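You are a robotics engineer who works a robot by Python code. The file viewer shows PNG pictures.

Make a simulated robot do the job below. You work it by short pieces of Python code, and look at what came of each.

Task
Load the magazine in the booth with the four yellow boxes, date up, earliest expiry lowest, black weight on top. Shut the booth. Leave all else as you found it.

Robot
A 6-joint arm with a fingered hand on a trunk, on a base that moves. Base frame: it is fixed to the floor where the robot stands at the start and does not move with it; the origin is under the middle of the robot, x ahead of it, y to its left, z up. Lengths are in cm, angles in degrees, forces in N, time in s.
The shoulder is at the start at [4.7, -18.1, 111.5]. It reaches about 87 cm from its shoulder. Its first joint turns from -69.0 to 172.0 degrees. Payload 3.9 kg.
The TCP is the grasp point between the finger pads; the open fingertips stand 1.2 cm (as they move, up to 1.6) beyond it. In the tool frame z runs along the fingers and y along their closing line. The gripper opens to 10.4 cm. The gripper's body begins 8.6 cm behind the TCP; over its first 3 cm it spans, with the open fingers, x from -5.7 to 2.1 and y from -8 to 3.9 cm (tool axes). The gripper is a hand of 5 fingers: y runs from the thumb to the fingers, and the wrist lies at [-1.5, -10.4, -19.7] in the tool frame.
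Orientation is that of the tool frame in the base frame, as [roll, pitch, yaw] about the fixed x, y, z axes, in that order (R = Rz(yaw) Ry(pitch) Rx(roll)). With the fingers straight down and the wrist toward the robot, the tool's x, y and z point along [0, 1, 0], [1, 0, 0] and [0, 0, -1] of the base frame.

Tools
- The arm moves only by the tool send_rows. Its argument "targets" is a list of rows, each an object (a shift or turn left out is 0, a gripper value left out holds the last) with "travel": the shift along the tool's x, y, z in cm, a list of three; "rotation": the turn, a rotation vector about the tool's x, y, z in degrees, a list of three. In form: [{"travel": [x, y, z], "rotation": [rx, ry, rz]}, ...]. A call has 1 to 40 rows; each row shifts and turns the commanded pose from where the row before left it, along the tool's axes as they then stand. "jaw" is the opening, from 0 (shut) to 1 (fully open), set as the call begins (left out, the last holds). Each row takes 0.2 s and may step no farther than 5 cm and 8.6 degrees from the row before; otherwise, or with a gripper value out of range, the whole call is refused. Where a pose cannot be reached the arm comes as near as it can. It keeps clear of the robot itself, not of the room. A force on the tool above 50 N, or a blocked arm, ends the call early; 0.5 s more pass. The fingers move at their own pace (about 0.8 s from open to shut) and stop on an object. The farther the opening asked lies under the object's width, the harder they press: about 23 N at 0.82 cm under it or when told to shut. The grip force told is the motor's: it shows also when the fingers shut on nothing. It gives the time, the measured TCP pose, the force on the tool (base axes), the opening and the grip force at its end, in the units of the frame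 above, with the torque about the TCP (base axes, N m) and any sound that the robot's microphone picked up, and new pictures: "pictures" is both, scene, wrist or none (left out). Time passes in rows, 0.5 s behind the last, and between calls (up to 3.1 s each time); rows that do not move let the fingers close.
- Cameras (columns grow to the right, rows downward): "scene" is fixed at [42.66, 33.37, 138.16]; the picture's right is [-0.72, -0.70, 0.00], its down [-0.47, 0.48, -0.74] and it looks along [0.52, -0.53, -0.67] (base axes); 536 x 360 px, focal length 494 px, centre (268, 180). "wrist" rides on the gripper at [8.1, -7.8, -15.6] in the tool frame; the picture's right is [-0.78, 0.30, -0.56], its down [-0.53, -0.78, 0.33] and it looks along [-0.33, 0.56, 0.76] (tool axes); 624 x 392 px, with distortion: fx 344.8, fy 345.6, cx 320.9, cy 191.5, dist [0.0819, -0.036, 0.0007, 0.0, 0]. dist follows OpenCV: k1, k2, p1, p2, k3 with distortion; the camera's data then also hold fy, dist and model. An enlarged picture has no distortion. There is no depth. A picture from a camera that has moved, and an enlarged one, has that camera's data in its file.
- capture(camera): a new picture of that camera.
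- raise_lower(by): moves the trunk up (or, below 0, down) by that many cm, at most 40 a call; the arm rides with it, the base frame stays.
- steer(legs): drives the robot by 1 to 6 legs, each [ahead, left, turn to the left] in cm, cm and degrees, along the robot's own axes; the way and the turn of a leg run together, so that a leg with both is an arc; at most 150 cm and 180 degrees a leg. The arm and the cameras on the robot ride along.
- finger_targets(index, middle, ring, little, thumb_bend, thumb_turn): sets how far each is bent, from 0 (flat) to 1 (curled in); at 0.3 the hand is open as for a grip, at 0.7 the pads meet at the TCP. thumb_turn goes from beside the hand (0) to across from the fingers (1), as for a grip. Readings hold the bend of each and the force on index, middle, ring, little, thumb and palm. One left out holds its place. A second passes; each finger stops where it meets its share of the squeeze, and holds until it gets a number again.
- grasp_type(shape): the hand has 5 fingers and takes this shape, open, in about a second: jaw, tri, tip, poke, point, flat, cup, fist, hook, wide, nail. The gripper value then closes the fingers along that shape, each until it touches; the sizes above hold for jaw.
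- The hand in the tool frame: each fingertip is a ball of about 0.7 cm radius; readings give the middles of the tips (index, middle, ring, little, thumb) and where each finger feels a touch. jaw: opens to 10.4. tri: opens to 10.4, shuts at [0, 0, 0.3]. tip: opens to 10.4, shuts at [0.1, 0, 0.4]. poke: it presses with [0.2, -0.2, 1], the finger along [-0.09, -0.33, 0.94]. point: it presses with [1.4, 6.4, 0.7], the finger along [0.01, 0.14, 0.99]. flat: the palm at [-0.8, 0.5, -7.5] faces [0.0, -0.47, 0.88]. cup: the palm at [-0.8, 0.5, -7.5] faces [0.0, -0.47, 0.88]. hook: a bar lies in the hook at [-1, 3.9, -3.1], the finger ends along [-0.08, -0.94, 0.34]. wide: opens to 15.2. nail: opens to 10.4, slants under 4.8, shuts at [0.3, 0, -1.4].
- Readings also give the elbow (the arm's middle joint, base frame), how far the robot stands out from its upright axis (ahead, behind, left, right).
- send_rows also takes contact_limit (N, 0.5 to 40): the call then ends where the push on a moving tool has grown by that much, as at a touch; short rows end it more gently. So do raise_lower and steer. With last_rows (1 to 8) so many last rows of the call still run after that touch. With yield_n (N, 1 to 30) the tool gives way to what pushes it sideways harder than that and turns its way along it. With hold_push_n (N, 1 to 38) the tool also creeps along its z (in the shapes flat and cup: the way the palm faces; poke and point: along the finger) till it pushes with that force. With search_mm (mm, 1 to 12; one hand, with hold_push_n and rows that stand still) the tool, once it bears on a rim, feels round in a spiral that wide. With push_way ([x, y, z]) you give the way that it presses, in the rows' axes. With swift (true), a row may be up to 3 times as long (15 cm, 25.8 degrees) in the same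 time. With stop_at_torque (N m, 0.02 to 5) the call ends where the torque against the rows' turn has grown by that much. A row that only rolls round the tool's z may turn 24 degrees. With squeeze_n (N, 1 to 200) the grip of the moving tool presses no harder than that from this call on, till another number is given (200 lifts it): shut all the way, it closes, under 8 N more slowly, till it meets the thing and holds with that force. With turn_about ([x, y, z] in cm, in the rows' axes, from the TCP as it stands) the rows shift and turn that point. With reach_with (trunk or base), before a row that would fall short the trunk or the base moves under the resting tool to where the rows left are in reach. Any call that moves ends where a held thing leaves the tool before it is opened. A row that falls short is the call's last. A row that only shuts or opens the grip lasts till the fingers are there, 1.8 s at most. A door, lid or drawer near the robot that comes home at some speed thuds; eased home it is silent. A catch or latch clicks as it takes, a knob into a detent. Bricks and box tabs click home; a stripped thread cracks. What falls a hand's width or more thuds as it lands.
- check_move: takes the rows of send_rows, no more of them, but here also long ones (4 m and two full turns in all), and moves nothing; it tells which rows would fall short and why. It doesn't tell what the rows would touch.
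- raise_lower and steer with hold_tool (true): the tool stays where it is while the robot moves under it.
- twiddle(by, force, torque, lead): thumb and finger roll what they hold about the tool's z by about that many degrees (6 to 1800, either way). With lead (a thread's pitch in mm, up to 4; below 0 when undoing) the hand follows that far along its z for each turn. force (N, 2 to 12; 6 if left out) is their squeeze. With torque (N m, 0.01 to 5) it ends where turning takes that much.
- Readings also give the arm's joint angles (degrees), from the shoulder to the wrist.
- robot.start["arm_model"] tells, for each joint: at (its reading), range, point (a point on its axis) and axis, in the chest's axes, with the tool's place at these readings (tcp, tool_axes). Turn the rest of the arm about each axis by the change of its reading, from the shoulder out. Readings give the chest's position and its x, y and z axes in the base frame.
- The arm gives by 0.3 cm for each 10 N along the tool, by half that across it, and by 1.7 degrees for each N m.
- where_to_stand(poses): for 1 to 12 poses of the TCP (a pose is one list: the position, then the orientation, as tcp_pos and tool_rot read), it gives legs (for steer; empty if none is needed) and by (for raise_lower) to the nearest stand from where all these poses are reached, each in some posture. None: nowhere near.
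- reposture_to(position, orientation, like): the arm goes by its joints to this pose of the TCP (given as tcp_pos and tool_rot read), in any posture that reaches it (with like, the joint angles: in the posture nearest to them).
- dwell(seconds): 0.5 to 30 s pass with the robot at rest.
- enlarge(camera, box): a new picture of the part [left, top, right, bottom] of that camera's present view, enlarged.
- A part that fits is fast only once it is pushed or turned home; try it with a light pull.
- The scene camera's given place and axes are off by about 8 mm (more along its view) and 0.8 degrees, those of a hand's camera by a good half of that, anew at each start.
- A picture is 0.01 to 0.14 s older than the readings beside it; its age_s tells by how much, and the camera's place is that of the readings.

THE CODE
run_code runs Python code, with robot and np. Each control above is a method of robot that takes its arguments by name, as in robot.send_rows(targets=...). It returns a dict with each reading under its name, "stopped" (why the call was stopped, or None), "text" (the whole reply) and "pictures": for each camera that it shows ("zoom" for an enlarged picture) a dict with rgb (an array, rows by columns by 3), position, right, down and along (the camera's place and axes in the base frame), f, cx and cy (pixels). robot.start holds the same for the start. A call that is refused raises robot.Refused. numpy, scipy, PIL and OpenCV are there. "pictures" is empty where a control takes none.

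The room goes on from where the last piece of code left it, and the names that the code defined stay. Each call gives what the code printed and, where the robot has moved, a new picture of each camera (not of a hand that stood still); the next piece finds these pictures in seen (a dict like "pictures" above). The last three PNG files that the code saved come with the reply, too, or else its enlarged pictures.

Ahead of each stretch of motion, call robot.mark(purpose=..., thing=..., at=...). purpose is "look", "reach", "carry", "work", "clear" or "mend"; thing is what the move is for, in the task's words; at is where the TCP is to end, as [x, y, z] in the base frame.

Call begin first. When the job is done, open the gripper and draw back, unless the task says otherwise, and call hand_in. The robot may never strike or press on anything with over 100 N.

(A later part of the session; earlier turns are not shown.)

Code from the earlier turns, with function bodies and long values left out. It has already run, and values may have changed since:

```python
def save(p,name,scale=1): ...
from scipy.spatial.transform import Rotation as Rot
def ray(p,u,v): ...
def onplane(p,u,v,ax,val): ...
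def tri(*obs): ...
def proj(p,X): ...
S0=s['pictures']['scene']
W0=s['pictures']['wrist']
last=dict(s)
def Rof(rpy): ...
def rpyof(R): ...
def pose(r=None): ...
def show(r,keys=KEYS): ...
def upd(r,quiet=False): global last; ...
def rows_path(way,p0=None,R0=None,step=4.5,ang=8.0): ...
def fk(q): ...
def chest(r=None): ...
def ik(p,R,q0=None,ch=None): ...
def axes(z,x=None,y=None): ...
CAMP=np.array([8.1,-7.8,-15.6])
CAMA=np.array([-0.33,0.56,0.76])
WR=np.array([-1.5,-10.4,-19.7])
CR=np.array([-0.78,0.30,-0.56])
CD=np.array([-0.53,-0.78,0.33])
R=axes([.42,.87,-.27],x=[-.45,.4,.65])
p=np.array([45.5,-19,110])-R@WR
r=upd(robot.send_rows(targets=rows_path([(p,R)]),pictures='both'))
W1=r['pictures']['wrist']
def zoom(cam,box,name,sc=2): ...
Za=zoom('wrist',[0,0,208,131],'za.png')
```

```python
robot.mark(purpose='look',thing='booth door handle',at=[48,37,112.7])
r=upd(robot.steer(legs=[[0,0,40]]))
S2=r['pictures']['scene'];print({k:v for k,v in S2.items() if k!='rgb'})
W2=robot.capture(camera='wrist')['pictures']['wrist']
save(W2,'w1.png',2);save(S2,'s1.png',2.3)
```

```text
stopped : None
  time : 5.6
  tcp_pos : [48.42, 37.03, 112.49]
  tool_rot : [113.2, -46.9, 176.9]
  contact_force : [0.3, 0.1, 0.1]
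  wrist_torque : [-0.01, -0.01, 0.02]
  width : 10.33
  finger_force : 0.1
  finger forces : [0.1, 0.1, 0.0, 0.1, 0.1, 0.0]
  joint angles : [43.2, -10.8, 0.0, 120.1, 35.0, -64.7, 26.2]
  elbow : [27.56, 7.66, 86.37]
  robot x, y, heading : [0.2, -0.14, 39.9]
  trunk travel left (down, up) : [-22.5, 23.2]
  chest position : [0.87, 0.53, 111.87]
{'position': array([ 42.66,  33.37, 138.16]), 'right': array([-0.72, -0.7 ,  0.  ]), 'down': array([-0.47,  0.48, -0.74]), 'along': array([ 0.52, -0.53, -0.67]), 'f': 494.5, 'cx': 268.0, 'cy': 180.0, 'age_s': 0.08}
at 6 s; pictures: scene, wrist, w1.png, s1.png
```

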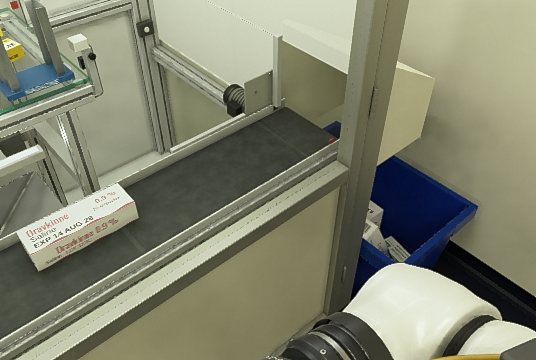

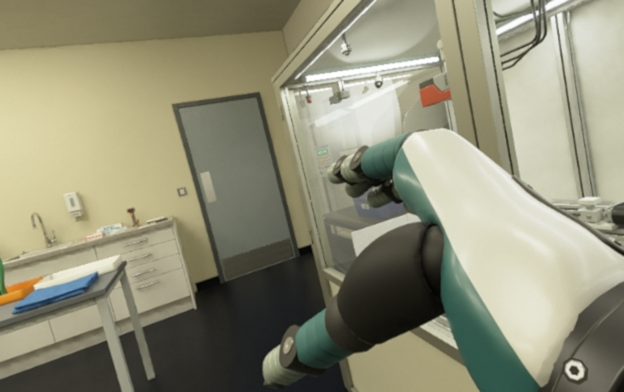

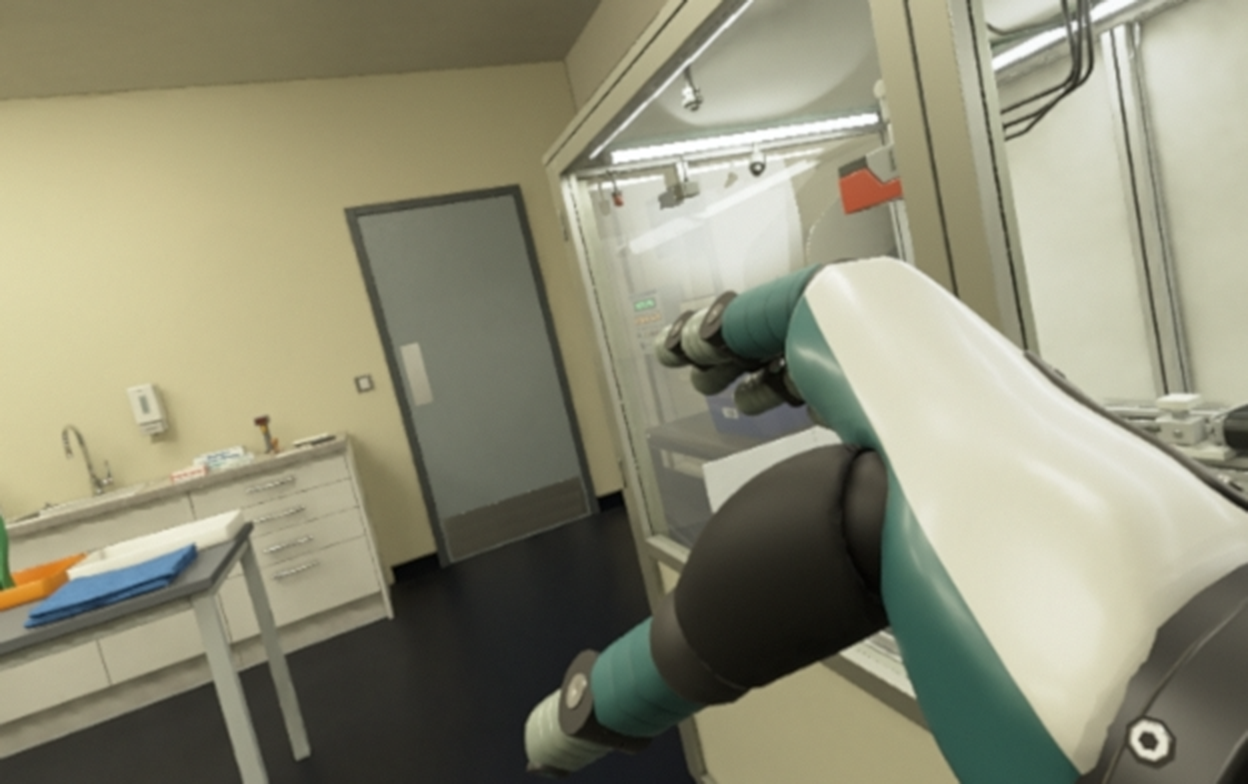

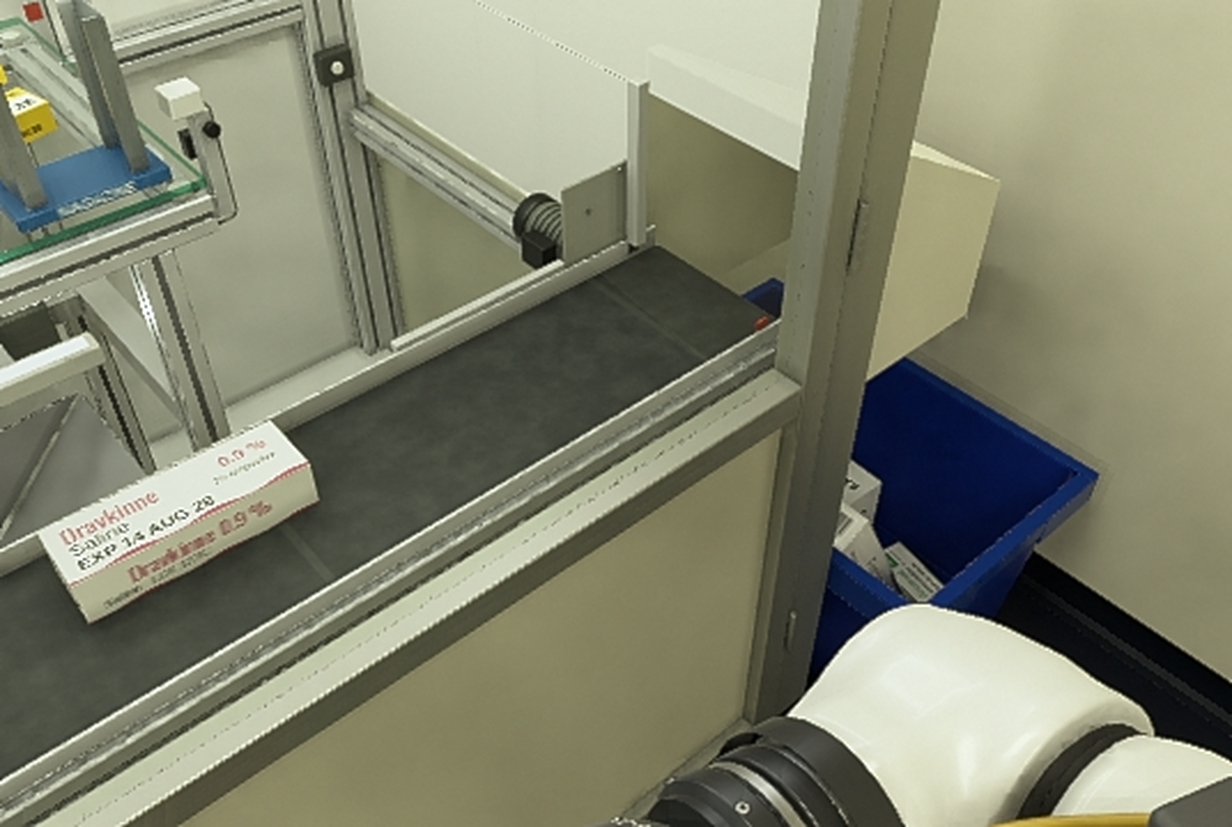

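```python
print('panel',tri((W1,20/2,445/2),(W2,645/2,303/2)))
print('sprinkler',tri((Za,20/2,720/2),(W2,692/2,97/2)))
print('ball cam',tri((W1,135/2,300/2),(W2,757/2,163/2)))
print('white sensor',tri((W1,502/2,505/2),(W2,1180/2,402/2)))
print('table leg',onplane(W2,302/2,757/2,2,0),'cabinet',onplane(W2,392/2,617/2,2,0),'door',onplane(W2,447/2,566/2,2,0),onplane(W2,595/2,513/2,2,0))
for u,v in [(545,160),(565,175),(650,540),(905,0),(950,290),(700,784),(868,0),(950,0)]:
    print(u,v,onplane(W2,u/2,v/2,0,88))
Za=zoom('wrist',[250,50,458,181],'za.png')
Zb=zoom('wrist',[280,220,550,392],'zb.png')
Zc=zoom('wrist',[300,130,370,174],'zc.png')
```

```text
panel (array([223.78, 370.94, 122.29]), [0.49, 0.49])
sprinkler (array([114.81, 126.03, 152.05]), [0.0, 0.0])
ball cam (array([159.9 , 168.71, 148.25]), [0.34, 0.34])
white sensor (array([173.52,  89.09,  81.16]), [0.33, 0.33])
table leg [ 14.21 284.29   0.  ] cabinet [ 54.84 386.88   0.  ] door [ 91.56 437.15   0.  ] [185.24 430.99   0.  ]
545 160 [ 88.   134.05 146.54]
565 175 [ 88.   127.24 142.1 ]
650 540 [ 88.   128.81  78.54]
905 0 [ 88.    58.19 135.36]
950 290 [ 88.    58.74 113.61]
700 784 [ 88.   132.77  30.93]
868 0 [ 88.    61.47 137.  ]
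950 0 [ 88.    54.64 133.57]
at 6 s; pictures: za.png, zb.png, zc.png
```

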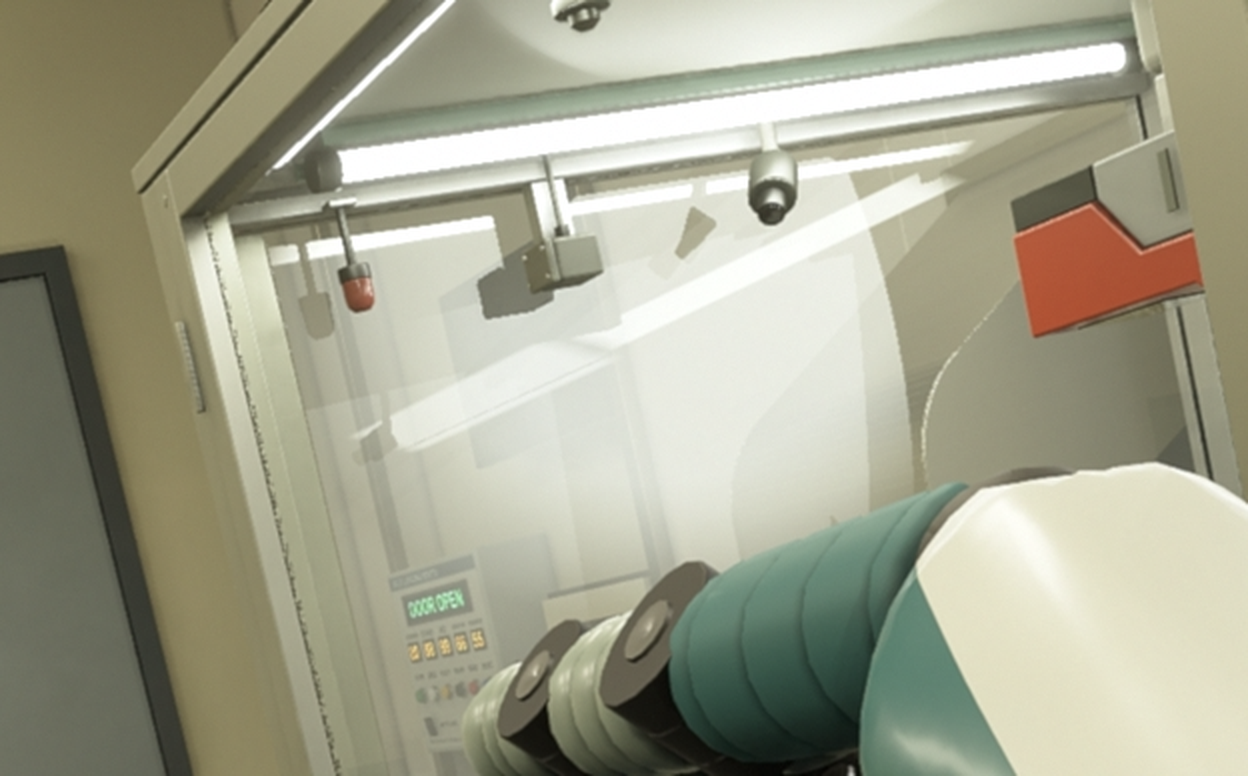

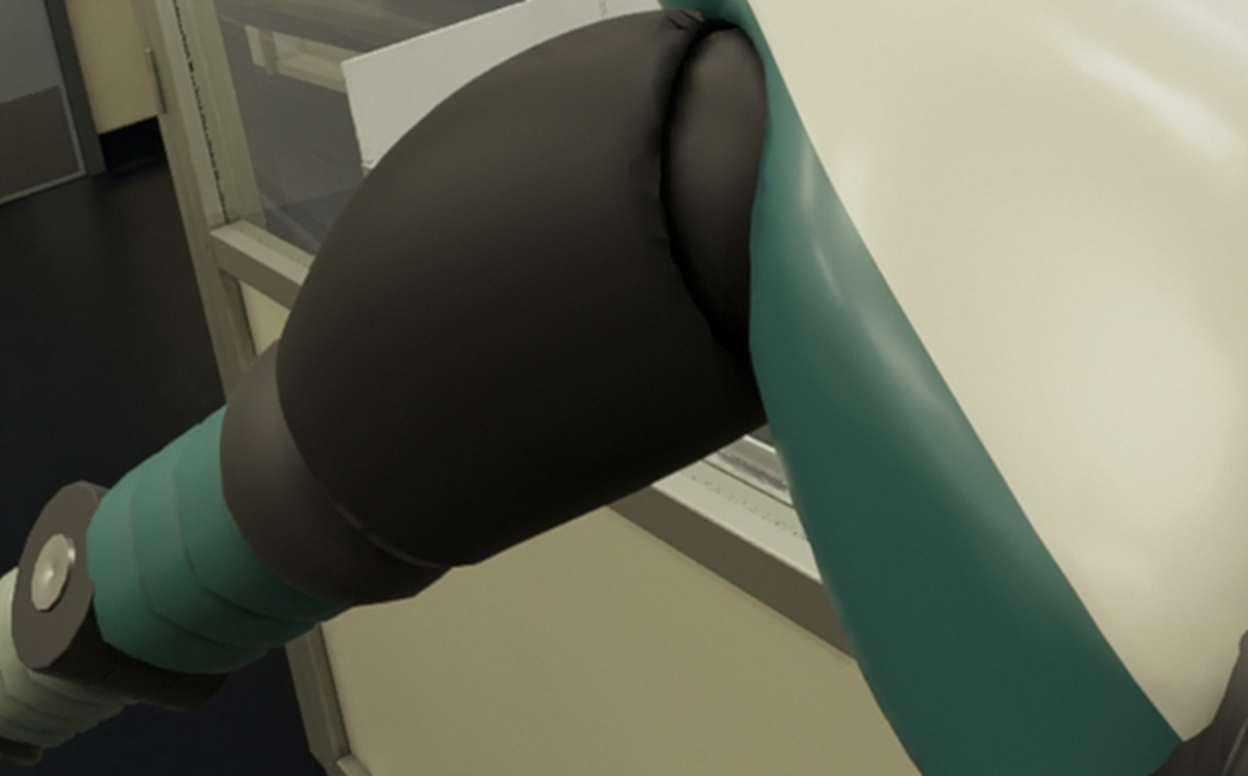

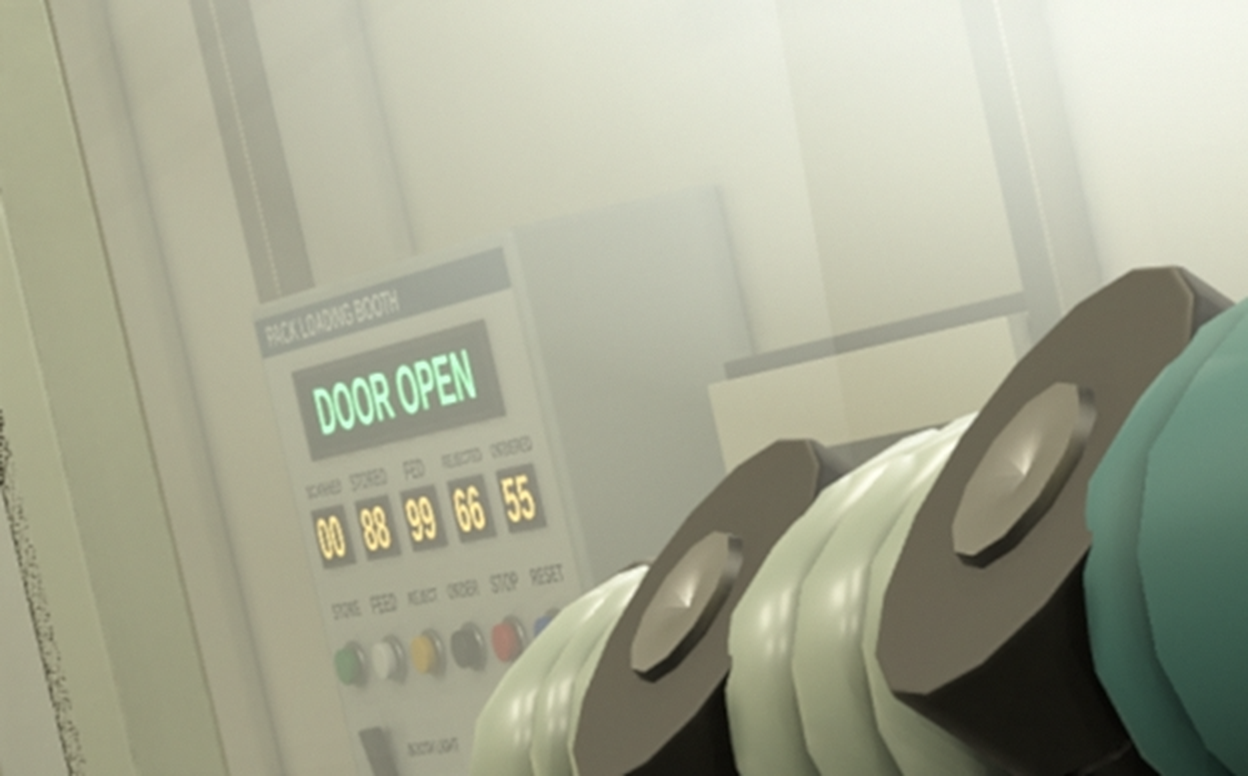

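```python
def hdir(p,a,b):
    o,d1=ray(p,*a);o,d2=ray(p,*b);n=np.cross(d1,d2);h=np.cross(n,[0,0,1]);h/=np.linalg.norm(h)
    return round(np.degrees(np.arctan2(h[1],h[0]))%180,1)
k=2.5
print('door midrail',hdir(S0,(190/k,897/k),(865/k,425/k)))
print('conv near rail',hdir(S0,(0,865/k),(848/k,349/k)))
print('conv far rail',hdir(S0,(310/k,470/k),(690/k,275/k)))
print('W0 door bottom',hdir(W0,(0,160/2),(527/2,520/2)),'midrail',hdir(W0,(305/2,0),(690/2,316/2)))
print('top rail right door',hdir(W1,(135/2,80/2),(250/2,0)))
print('top rail left door',hdir(W2,(560/2,172/2),(720/2,0)), 'roof',hdir(W2,(543/2,158/2),(672/2,0)))
print('room wall',hdir(W2,(0,100/2),(565/2,60/2)))
print('light back',hdir(W1,(330/2,252/2),(990/2,8/2)))
print(W1['position'],W2['position'])
def vline(*obs):
    A=[];b=[]
    for p,u,v in obs:
        o,d=ray(p,u,v);n=np.array([-d[1],d[0]]);n/=np.linalg.norm(n);A.append(n);b.append(n@o[:2])
    return np.linalg.lstsq(np.array(A),np.array(b),rcond=None)[0]
print('centre gap',vline((W1,100/2,60/2),(W1,330/2,784/2),(W2,905/2,0),(W2,950/2,290/2)))
```

```text
door midrail 87.8
conv near rail 86.4
conv far rail 86.3
W0 door bottom 84.4 midrail 87.3
top rail right door 84.5
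top rail left door 85.3 roof 85.7
room wall 176.3
light back 87.3
[ 44.44 -11.19 117.74] [ 41.21  20.03 117.7 ]
centre gap [100.97  69.11]
at 6 s; pictures: none, as the robot has not moved
```

```python
CAMR=np.stack([CR,CD,CAMA],1)
U,_,Vt=np.linalg.svd(CAMR);CAMR=U@Vt
# refine from readings
Rn=pose()[1];CAMR=Rn.T@np.stack([W2['right'],W2['down'],W2['along']],1);CAMP=Rn.T@(W2['position']-pose()[0]);print(CAMR,CAMP)
def rotz(a): return Rot.from_euler('z',a,degrees=True).as_matrix()
def camlook(az,el,roll=0):
    a=np.array([np.cos(np.radians(az))*np.cos(np.radians(el)),np.sin(np.radians(az))*np.cos(np.radians(el)),np.sin(np.radians(el))])
    rt=np.cross(a,[0,0,1]);rt/=np.linalg.norm(rt);dn=np.cross(a,rt)
    c,s_=np.cos(np.radians(roll)),np.sin(np.radians(roll))
    M=np.stack([c*rt+s_*dn,-s_*rt+c*dn,a],1)
    M=M@CAMR.T;U,_,Vt=np.linalg.svd(M);return U@Vt
def fakecam(p,R):
    c=dict(W2);c['position']=np.array(p)+R@CAMP;M=R@CAMR;c['right'],c['down'],c['along']=M.T;return c
p0,R0=pose();w0=p0+R0@WR
for az,el,roll in[(25,-35,0),(22,-35,20),(25,-35,-15),(20,-30,30)]:
    R=camlook(az,el,roll);p=w0-R@WR
    q,e,_=ik(p,R);c=fakecam(p,R)
    print(az,el,roll,p,q,round(e,2),proj(c,[[95,61,z] for z in(10,40,70,100)]).round().tolist())
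```

```text
[[-0.78 -0.53 -0.33]
 [ 0.3  -0.78  0.56]
 [-0.56  0.33  0.76]] [  8.1   -7.78 -15.56]
25 -35 0 [ 59.37  30.67 100.45] [ 44.44 -12.52   0.   110.43  -9.28 -78.48  37.35] 0.0 [[280.0, 360.0], [273.0, 296.0], [262.0, 203.0], [243.0, 54.0]]
22 -35 20 [ 62.25  29.38 102.87] [ 44.5  -12.06   0.   108.71 -17.26 -72.58  59.88] 0.0 [[326.0, 384.0], [295.0, 328.0], [248.0, 248.0], [171.0, 120.0]]
25 -35 -15 [57.98 30.35 98.47] [ 44.41 -12.61   0.   111.01  -6.62 -83.24  22.66] 0.0 [[244.0, 337.0], [255.0, 272.0], [269.0, 178.0], [292.0, 25.0]]
20 -30 30 [ 64.22  28.27 105.7 ] [ 44.5  -11.59   0.   107.55 -22.85 -65.45  71.71] 0.0 [[369.0, 430.0], [324.0, 377.0], [262.0, 304.0], [165.0, 194.0]]
at 6 s; pictures: none, as the robot has not moved
```

```python
R=camlook(17,-35,5);p=w0-R@WR
robot.mark(purpose='look',thing='booth door handle',at=[float(x) for x in p])
r=upd(robot.send_rows(targets=rows_path([(p,R)]),pictures='wrist'))
W3=r['pictures']['wrist'];save(W3,'w1.png',2)
```

```text
stopped : None
  time : 7.4
  tcp_pos : [62.0, 28.41, 101.1]
  tool_rot : [156.4, -43.0, 101.4]
  contact_force : [0.1, -0.4, -0.3]
  wrist_torque : [0.01, -0.01, 0.0]
  width : 10.33
  finger_force : 0.0
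  finger forces : [0.0, 0.0, 0.1, 0.0, 0.0, 0.1]
  joint angles : [44.5, -12.3, 0.0, 109.4, -18.0, -76.1, 47.2]
  elbow : [27.38, 8.22, 87.17]
  robot x, y, heading : [0.2, -0.14, 39.9]
  trunk travel left (down, up) : [-22.5, 23.2]
  chest position : [0.9, 0.55, 111.87]
  + joints allow a turn about the tool's z of : [70.0, -170.0]
at 7 s; pictures: scene, wrist, w1.png
```

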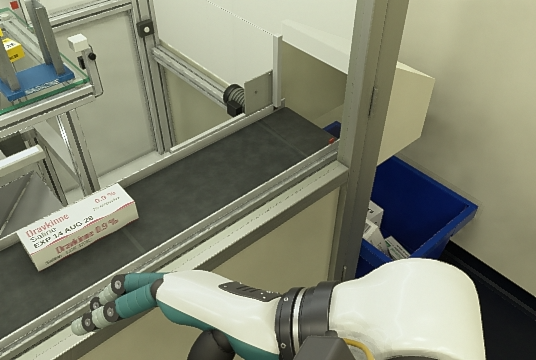

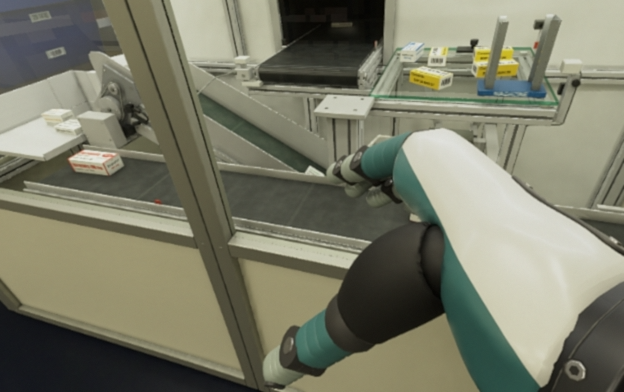

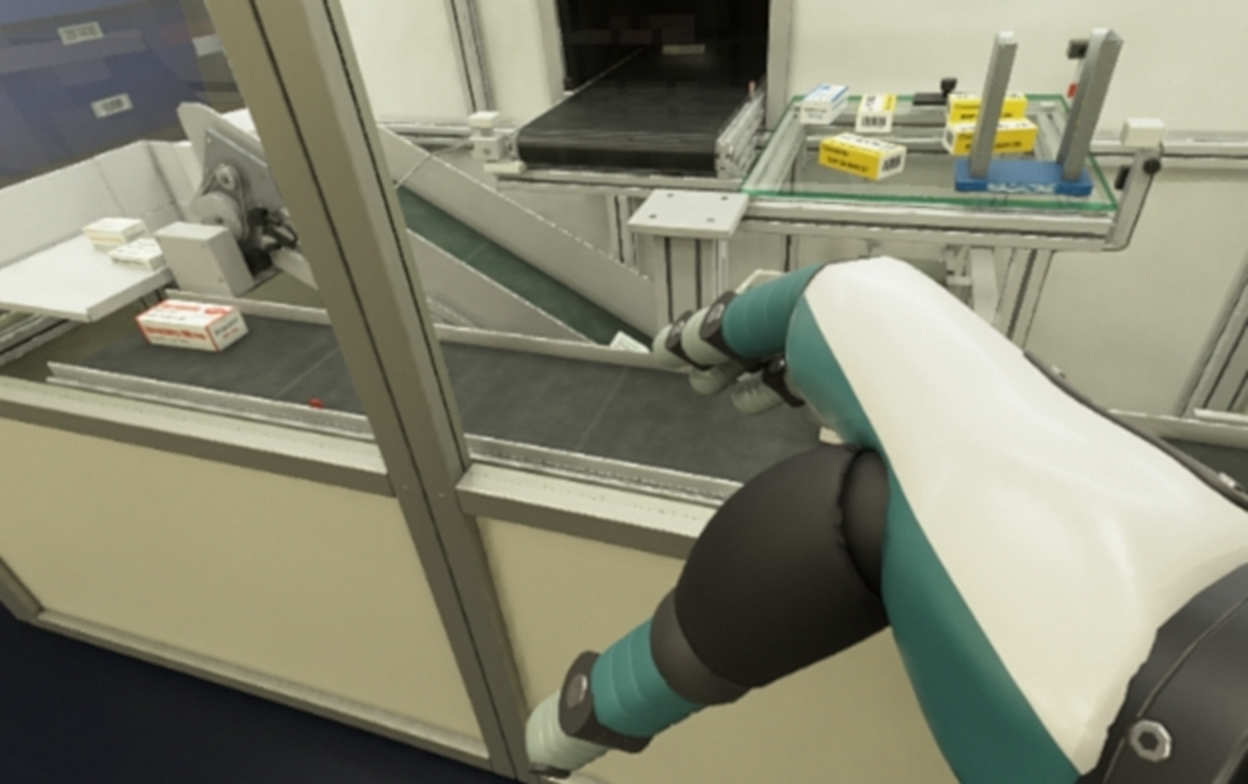

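```python
Za=zoom('wrist',[150,190,300,284],'za.png')
Zb=zoom('wrist',[390,5,570,118],'zb.png')
Zc=zoom('wrist',[170,300,316,392],'zc.png')
print('centre gap',vline((W1,100/2,60/2),(W1,330/2,784/2),(W2,905/2,0),(W2,950/2,290/2),(W3,250/2,0),(W3,423/2,490/2),(W3,515/2,770/2)))
```

```text
centre gap [100.26  68.05]
at 7 s; pictures: za.png, zb.png, zc.png
```

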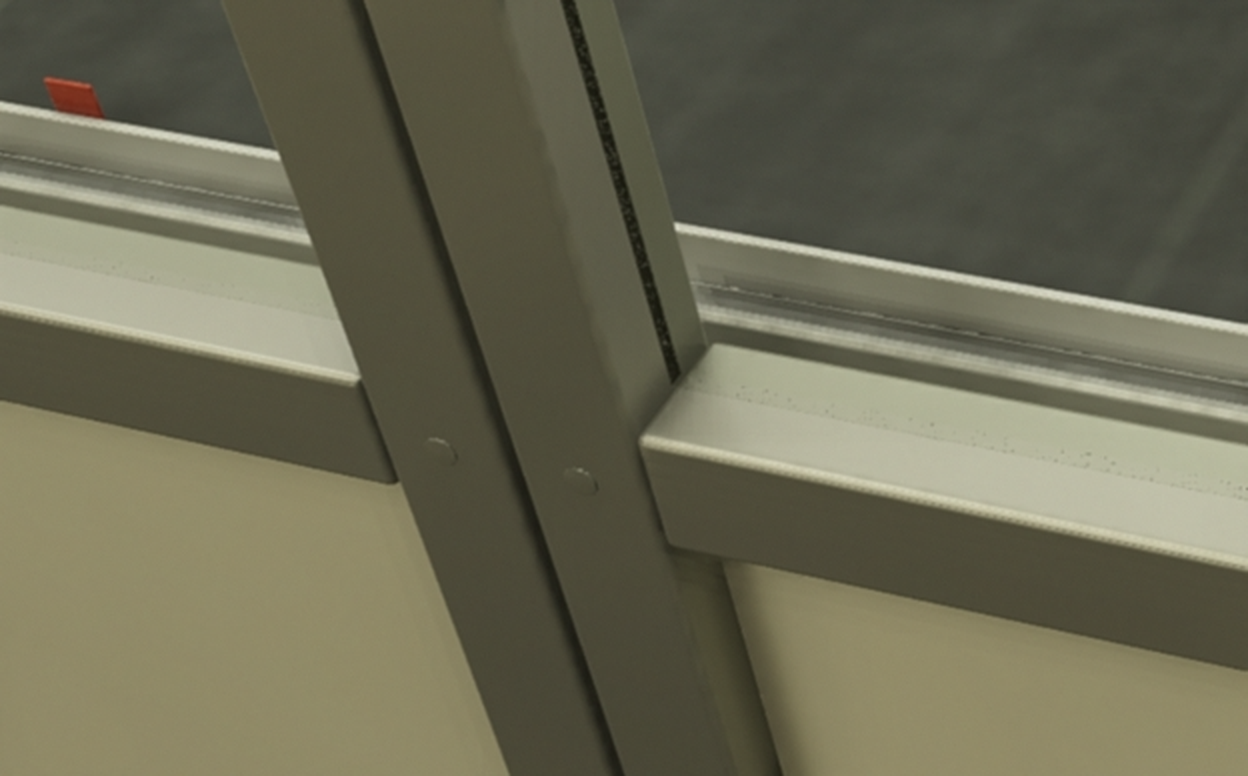

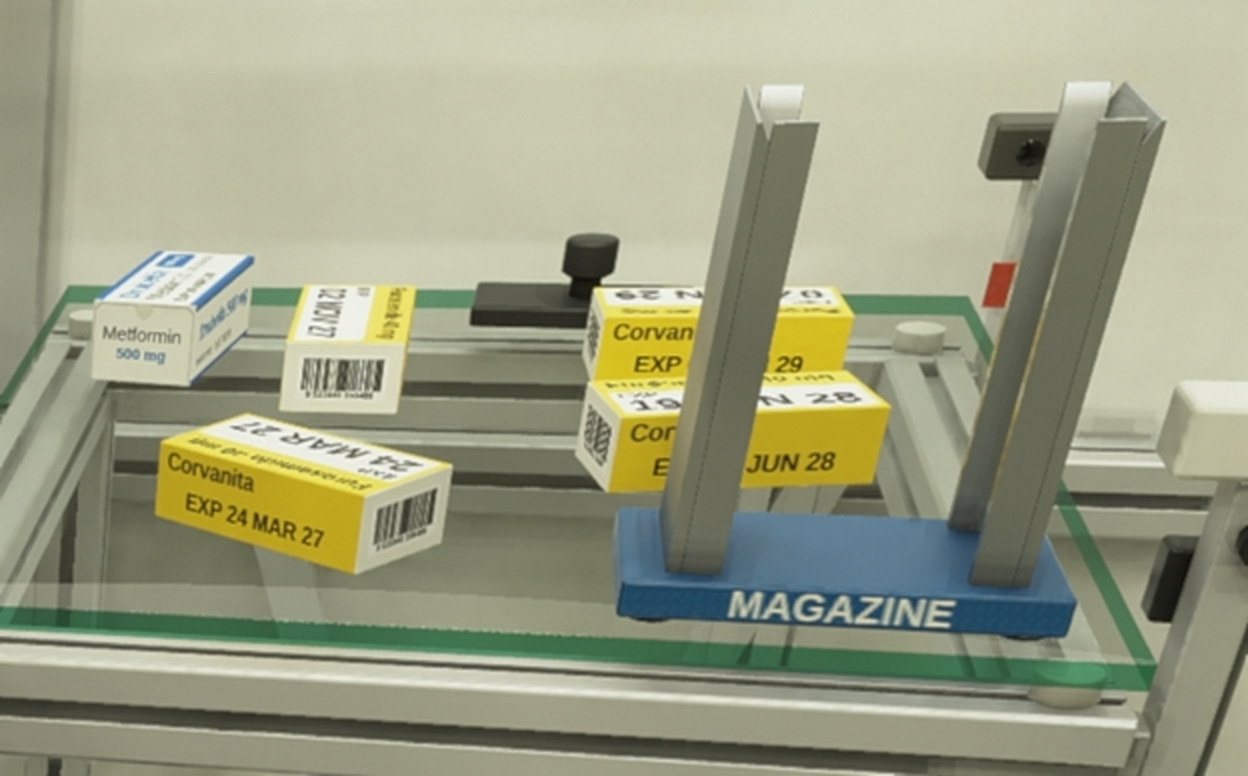

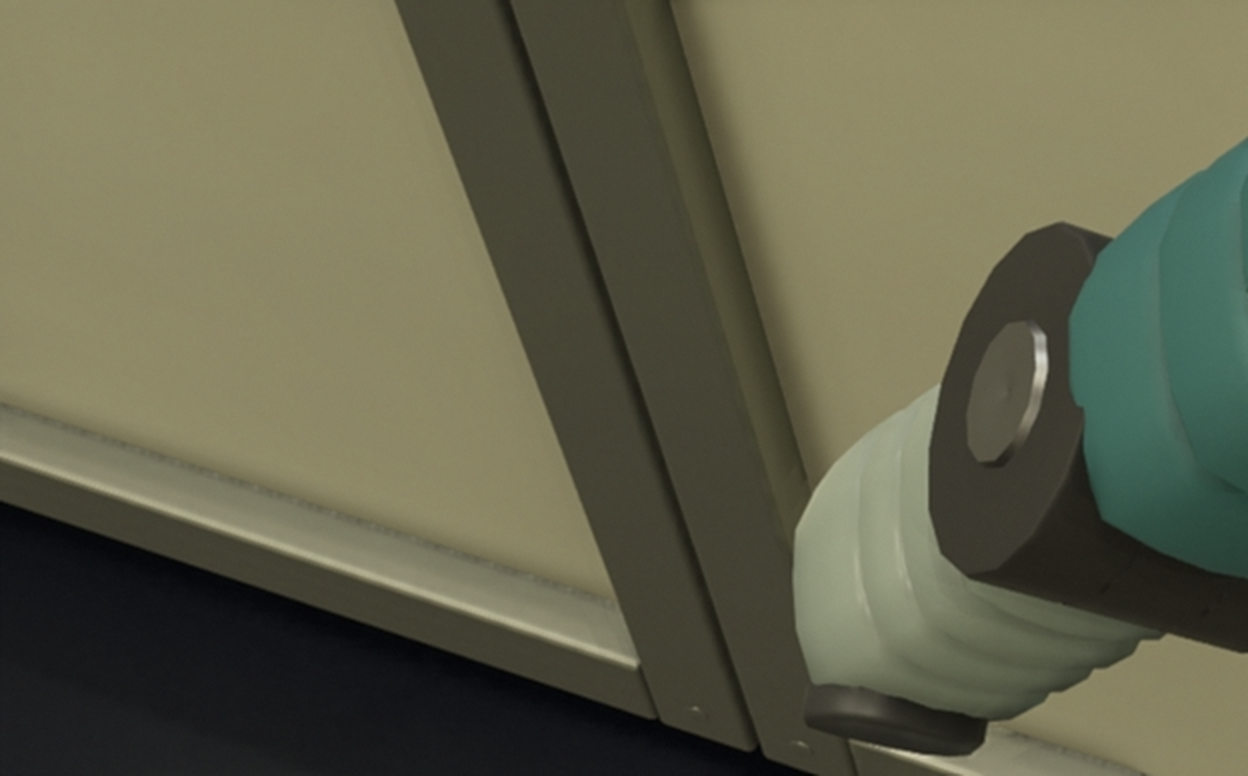

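```python
Rp=axes([1,-0.065,0],x=[0,0,1])
def P6(p,R): return [float(x) for x in list(p)+list(rpyof(R))]
for ps in ([P6([96,60,100],Rp),P6([75,60,100],Rp)],[P6([30,200,100],rotz(120)@Rp),P6([30,180,100],rotz(170)@Rp)]):
    print(robot.where_to_stand(poses=ps))
print(tri((W1,337/2/3*1.0,215/2/3),(W3,0,0)) if False else '')
# shelf things, first rough positions
Z0=robot.enlarge(camera='scene',box=[0,0,120,120])['pictures']['zoom'];save(Z0,'z0.png',2.5);print(Z0['rgb'].shape)
```

```text
code13:4: UserWarning: Gimbal lock detected. Setting third angle to zero since it is not possible to uniquely determine all angles.
  for ps in ([P6([96,60,100],Rp),P6([75,60,100],Rp)],[P6([30,200,100],rotz(120)@Rp),P6([30,180,100],rotz(170)@Rp)]):
{'stopped': None, 'text': 'legs: [[37.5, 15.0, 0.0], [0.0, 0.0, 15.0]]\nby: -20.0', 'legs': [[37.5, 15.0, 0.0], [0.0, 0.0, 15.0]], 'by': -20.0, 'pictures': {}}
{'stopped': None, 'text': 'legs: [[82.5, 105.0, 0.0], [0.0, 0.0, 15.0]]\nby: -10.0', 'legs': [[82.5, 105.0, 0.0], [0.0, 0.0, 15.0]], 'by': -10.0, 'pictures': {}}

(360, 536, 3)
at 7 s; pictures: scene, wrist, z0.png
```

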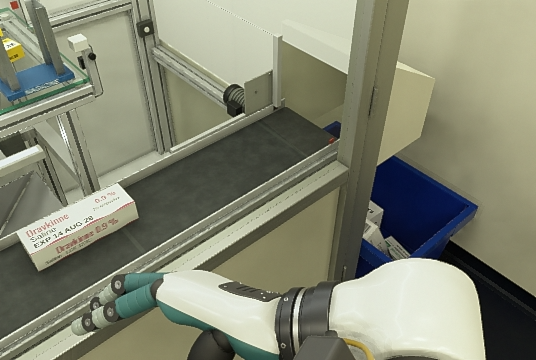

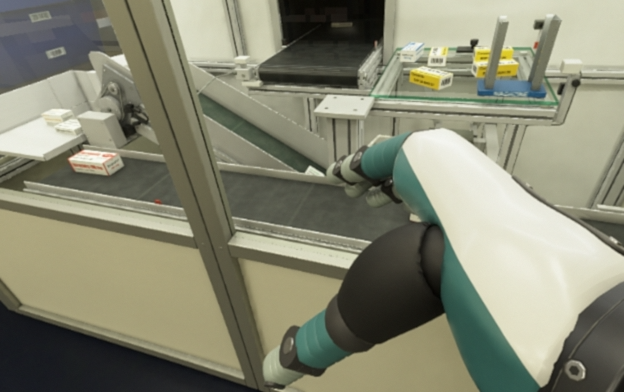

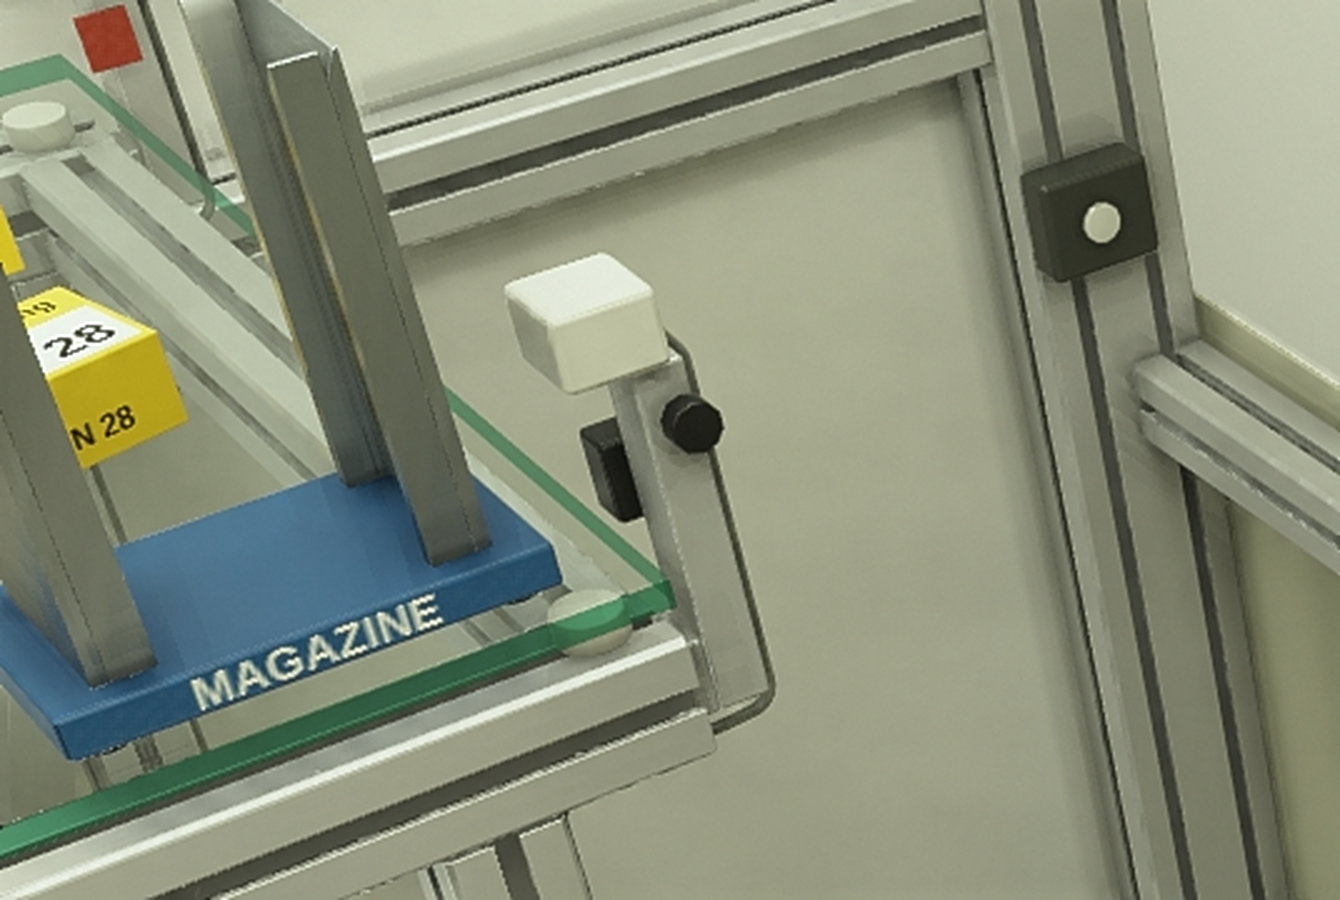

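```python
import warnings;warnings.filterwarnings('ignore')
def basepose(r=None):
    r=r or last
    A=np.array(r['chest axes']);h=np.degrees(np.arctan2(-A[1][0],A[1][1]))
    return np.array(r['robot x, y, heading'][:2],float),h
def leg_to(x,y,h,b=None):
    b0,h0=b or basepose()
    d=(rotz(-h0)@np.r_[np.array([x,y])-b0,0]);th=h-h0
    k=np.sinc(np.radians(th/2)/np.pi)
    v=rotz(-th/2)@d/k
    return [float(v[0]),float(v[1]),float(th)]
b,h=basepose();print(b,h)
R=rotz(h+8)@axes([1,0,0],x=[0,0,1]);w=np.r_[b,0]+rotz(h)@np.array([37,-18,103]);p=w-R@WR
print(p,ik(p,R)[:2]);rows=rows_path([(p,R)]);cm=robot.check_move(targets=rows)['text'];print(cm)
print(leg_to(27,98,-12))
```

```text
[ 0.2  -0.14] 40.00218067791929
[ 61.02  17.54 104.5 ] (array([ 24.74, -14.31,   0.  , 119.99, -45.37, -48.32, 107.69]), 4.2321048689512524e-10)
would fall short: row 5, 6, 7 (row 5: the arm would meet the robot's body; short by 1.5 cm and 8.0 degrees; another posture of the arm reaches the last pose; with reach_with the robot looks for a place from which the rows are in reach)
fingertips at the last pose, as now bent (base frame): [[65.5, 14.1, 105.2], [65.6, 14.1, 103.5], [65.3, 13.8, 101.8], [63.9, 12.5, 100.3], [56.7, 21.8, 104.6]]
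[51.497263863332705, 91.86101767218136, -52.00218067791929]
at 7 s; pictures: scene, wrist
```

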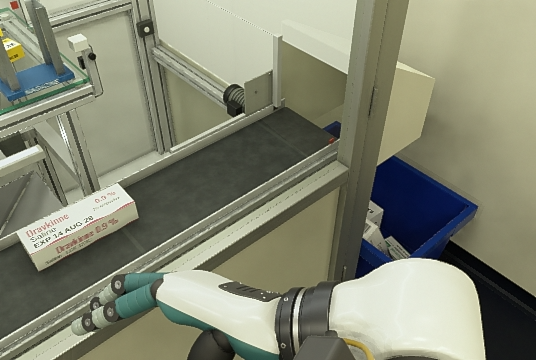

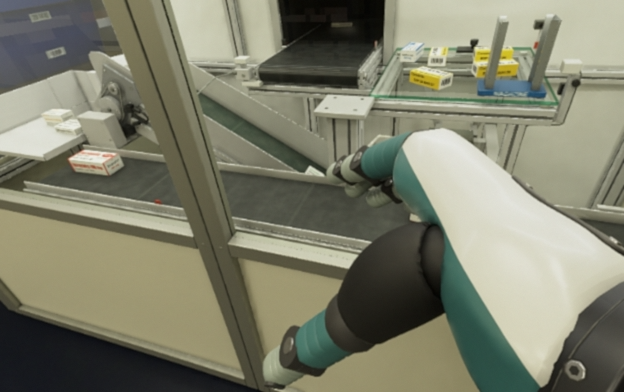

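```python
def chk(rows):
    t=robot.check_move(targets=rows)['text'];ok=t.startswith('every')
    if not ok: print(t.split('\n')[0])
    return ok
R=rotz(h+10)@axes([1,0,0],x=[0,0,1]);w=np.r_[b,0]+rotz(h)@np.array([39,-22,105]);p=w-R@WR
rows=rows_path([(p,R)]);print(p,ik(p,R)[:2])
if chk(rows):
    robot.mark(purpose='reach',thing='booth door',at=[78,60,106.5])
    upd(robot.send_rows(targets=rows),True)
    r=upd(robot.steer(legs=[leg_to(25,100,-13)]))
    W4=robot.capture(camera='wrist')['pictures']['wrist'];save(W4,'w1.png',2)
```

```text
[ 64.85  16.48 106.5 ] (array([ 29.81,  -2.95,   0.  , 117.9 , -35.6 , -53.91, 109.72]), 3.875780653134513e-11)
  stopped : None
  time : 14.8
  tcp_pos : [76.88, 58.36, 106.51]
  tool_rot : [54.9, -89.7, 121.0]
  contact_force : [-0.6, 0.3, 0.4]
  wrist_torque : [0.0, 0.03, -0.05]
  width : 10.33
  finger_force : 0.0
  finger forces : [0.1, 0.0, 0.1, 0.0, 0.0, 0.1]
  joint angles : [30.0, -4.2, 0.0, 118.1, -36.4, -53.6, 108.9]
  elbow : [40.55, 80.81, 81.62]
  robot x, y, heading : [24.94, 100.71, -14.2]
  trunk travel left (down, up) : [-22.5, 23.2]
  chest position : [26.14, 100.58, 111.81]
  + cut short : leg 1
at 15 s; pictures: scene, wrist, w1.png
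```

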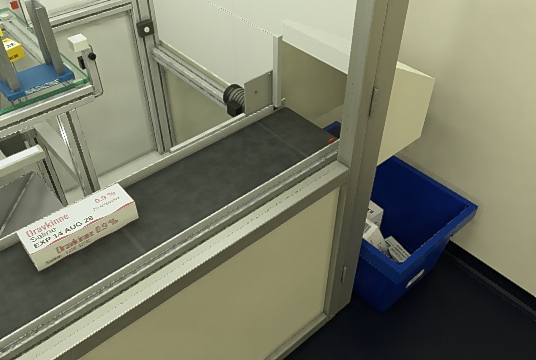

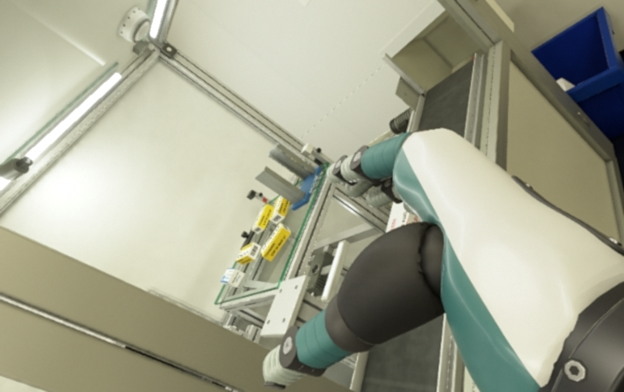

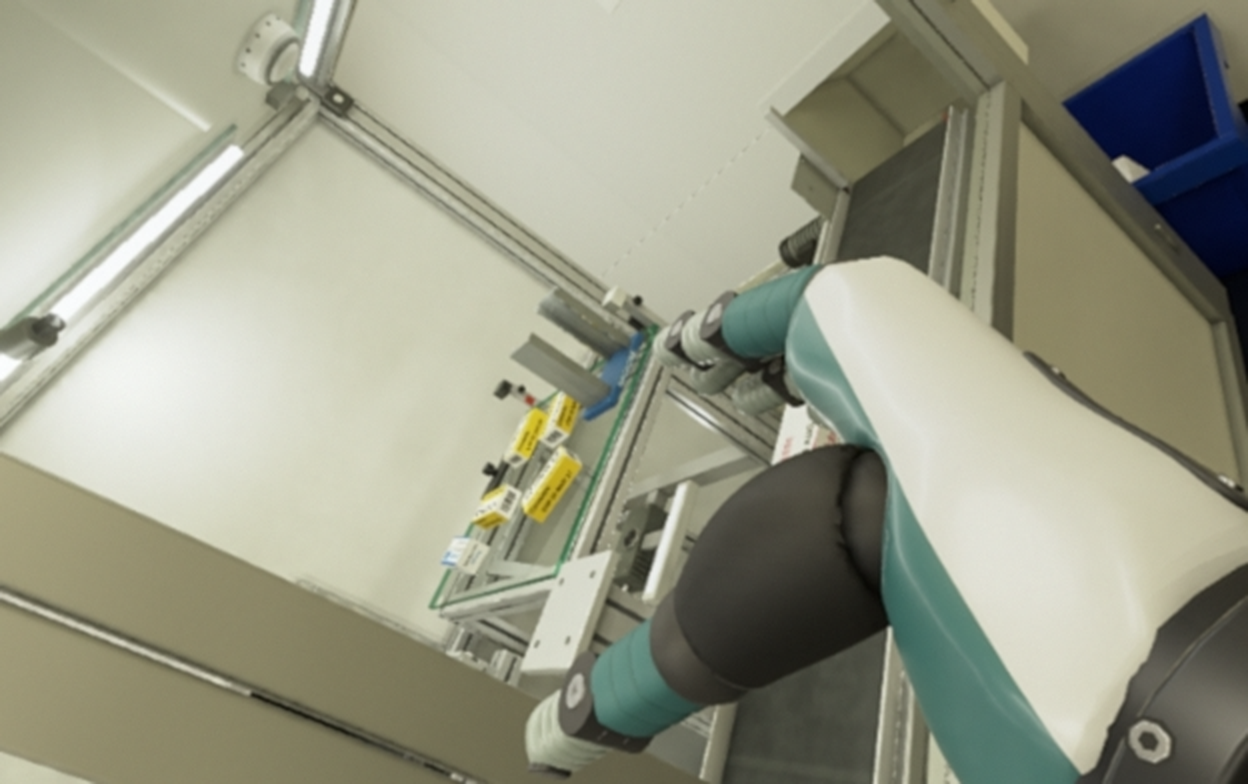

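```python
print(r['text'])
print(W4['position'])
Zb3=Zb
print('gap',vline((W1,100/2,60/2),(W1,330/2,784/2),(W2,905/2,0),(W2,950/2,290/2),(W3,250/2,0),(W3,423/2,490/2),(W3,515/2,770/2),(W4,0,595/2),(W4,250/2,691/2),(W4,460/2,778/2)))
for nm,(p_,u,v) in dict(a=(W4,0,595/2),b=(W4,460/2,778/2),c=(W4,0,453/2),d=(W4,500/2,682/2),e=(W4,0,750/2)).items():
    o,d=ray(p_,u,v);print(nm,np.degrees(np.arctan2(d[1],d[0])),onplane(p_,u,v,0,97))
Z4=zoom('wrist',[190,120,360,330],'za.png',2.5)
```

```text
time: 14.8
tcp_pos: [76.88, 58.36, 106.51]
tool_rot: [54.9, -89.7, 121.0]
contact_force: [-0.6, 0.3, 0.4]
wrist_torque: [0.0, 0.03, -0.05]
width: 10.33
finger_force: 0.0
shape: jaw
bend: [0.3, 0.3, 0.3, 0.3, 0.3, 0.97]
finger forces: [0.1, 0.0, 0.1, 0.0, 0.0, 0.1]
fingertips: [[0.58, 5.82, 0.27], [-1.11, 5.89, 0.41], [-2.76, 5.94, 0.06], [-4.26, 5.59, -1.89], [-0.01, -5.89, 0.16]]
joint angles: [30.0, -4.2, 0.0, 118.1, -36.4, -53.6, 108.9]
elbow: [40.55, 80.81, 81.62]
trunk travel left (down, up): [-22.5, 23.2]
robot x, y, heading: [24.94, 100.71, -14.2]
stands out: [62.8, 30.9, 28.4, 36.9]
chest position: [26.14, 100.58, 111.81]
chest axes: [[0.9599, -0.2406, -0.1436], [0.2432, 0.97, 0.0005], [0.1392, -0.0354, 0.9896]]
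cut short: leg 1
[ 61.82  67.13 114.59]
gap [95.55 63.37]
a -6.827705487638586 [ 97.    62.92 119.96]
b -6.722583625466597 [ 97.    62.98 100.69]
c -13.619967495424724 [ 97.    58.61 123.24]
d -13.48257881519964 [ 97.    58.7  100.53]
e -0.0779478787029315 [ 97.    67.08 116.79]
at 15 s; pictures: za.png
```

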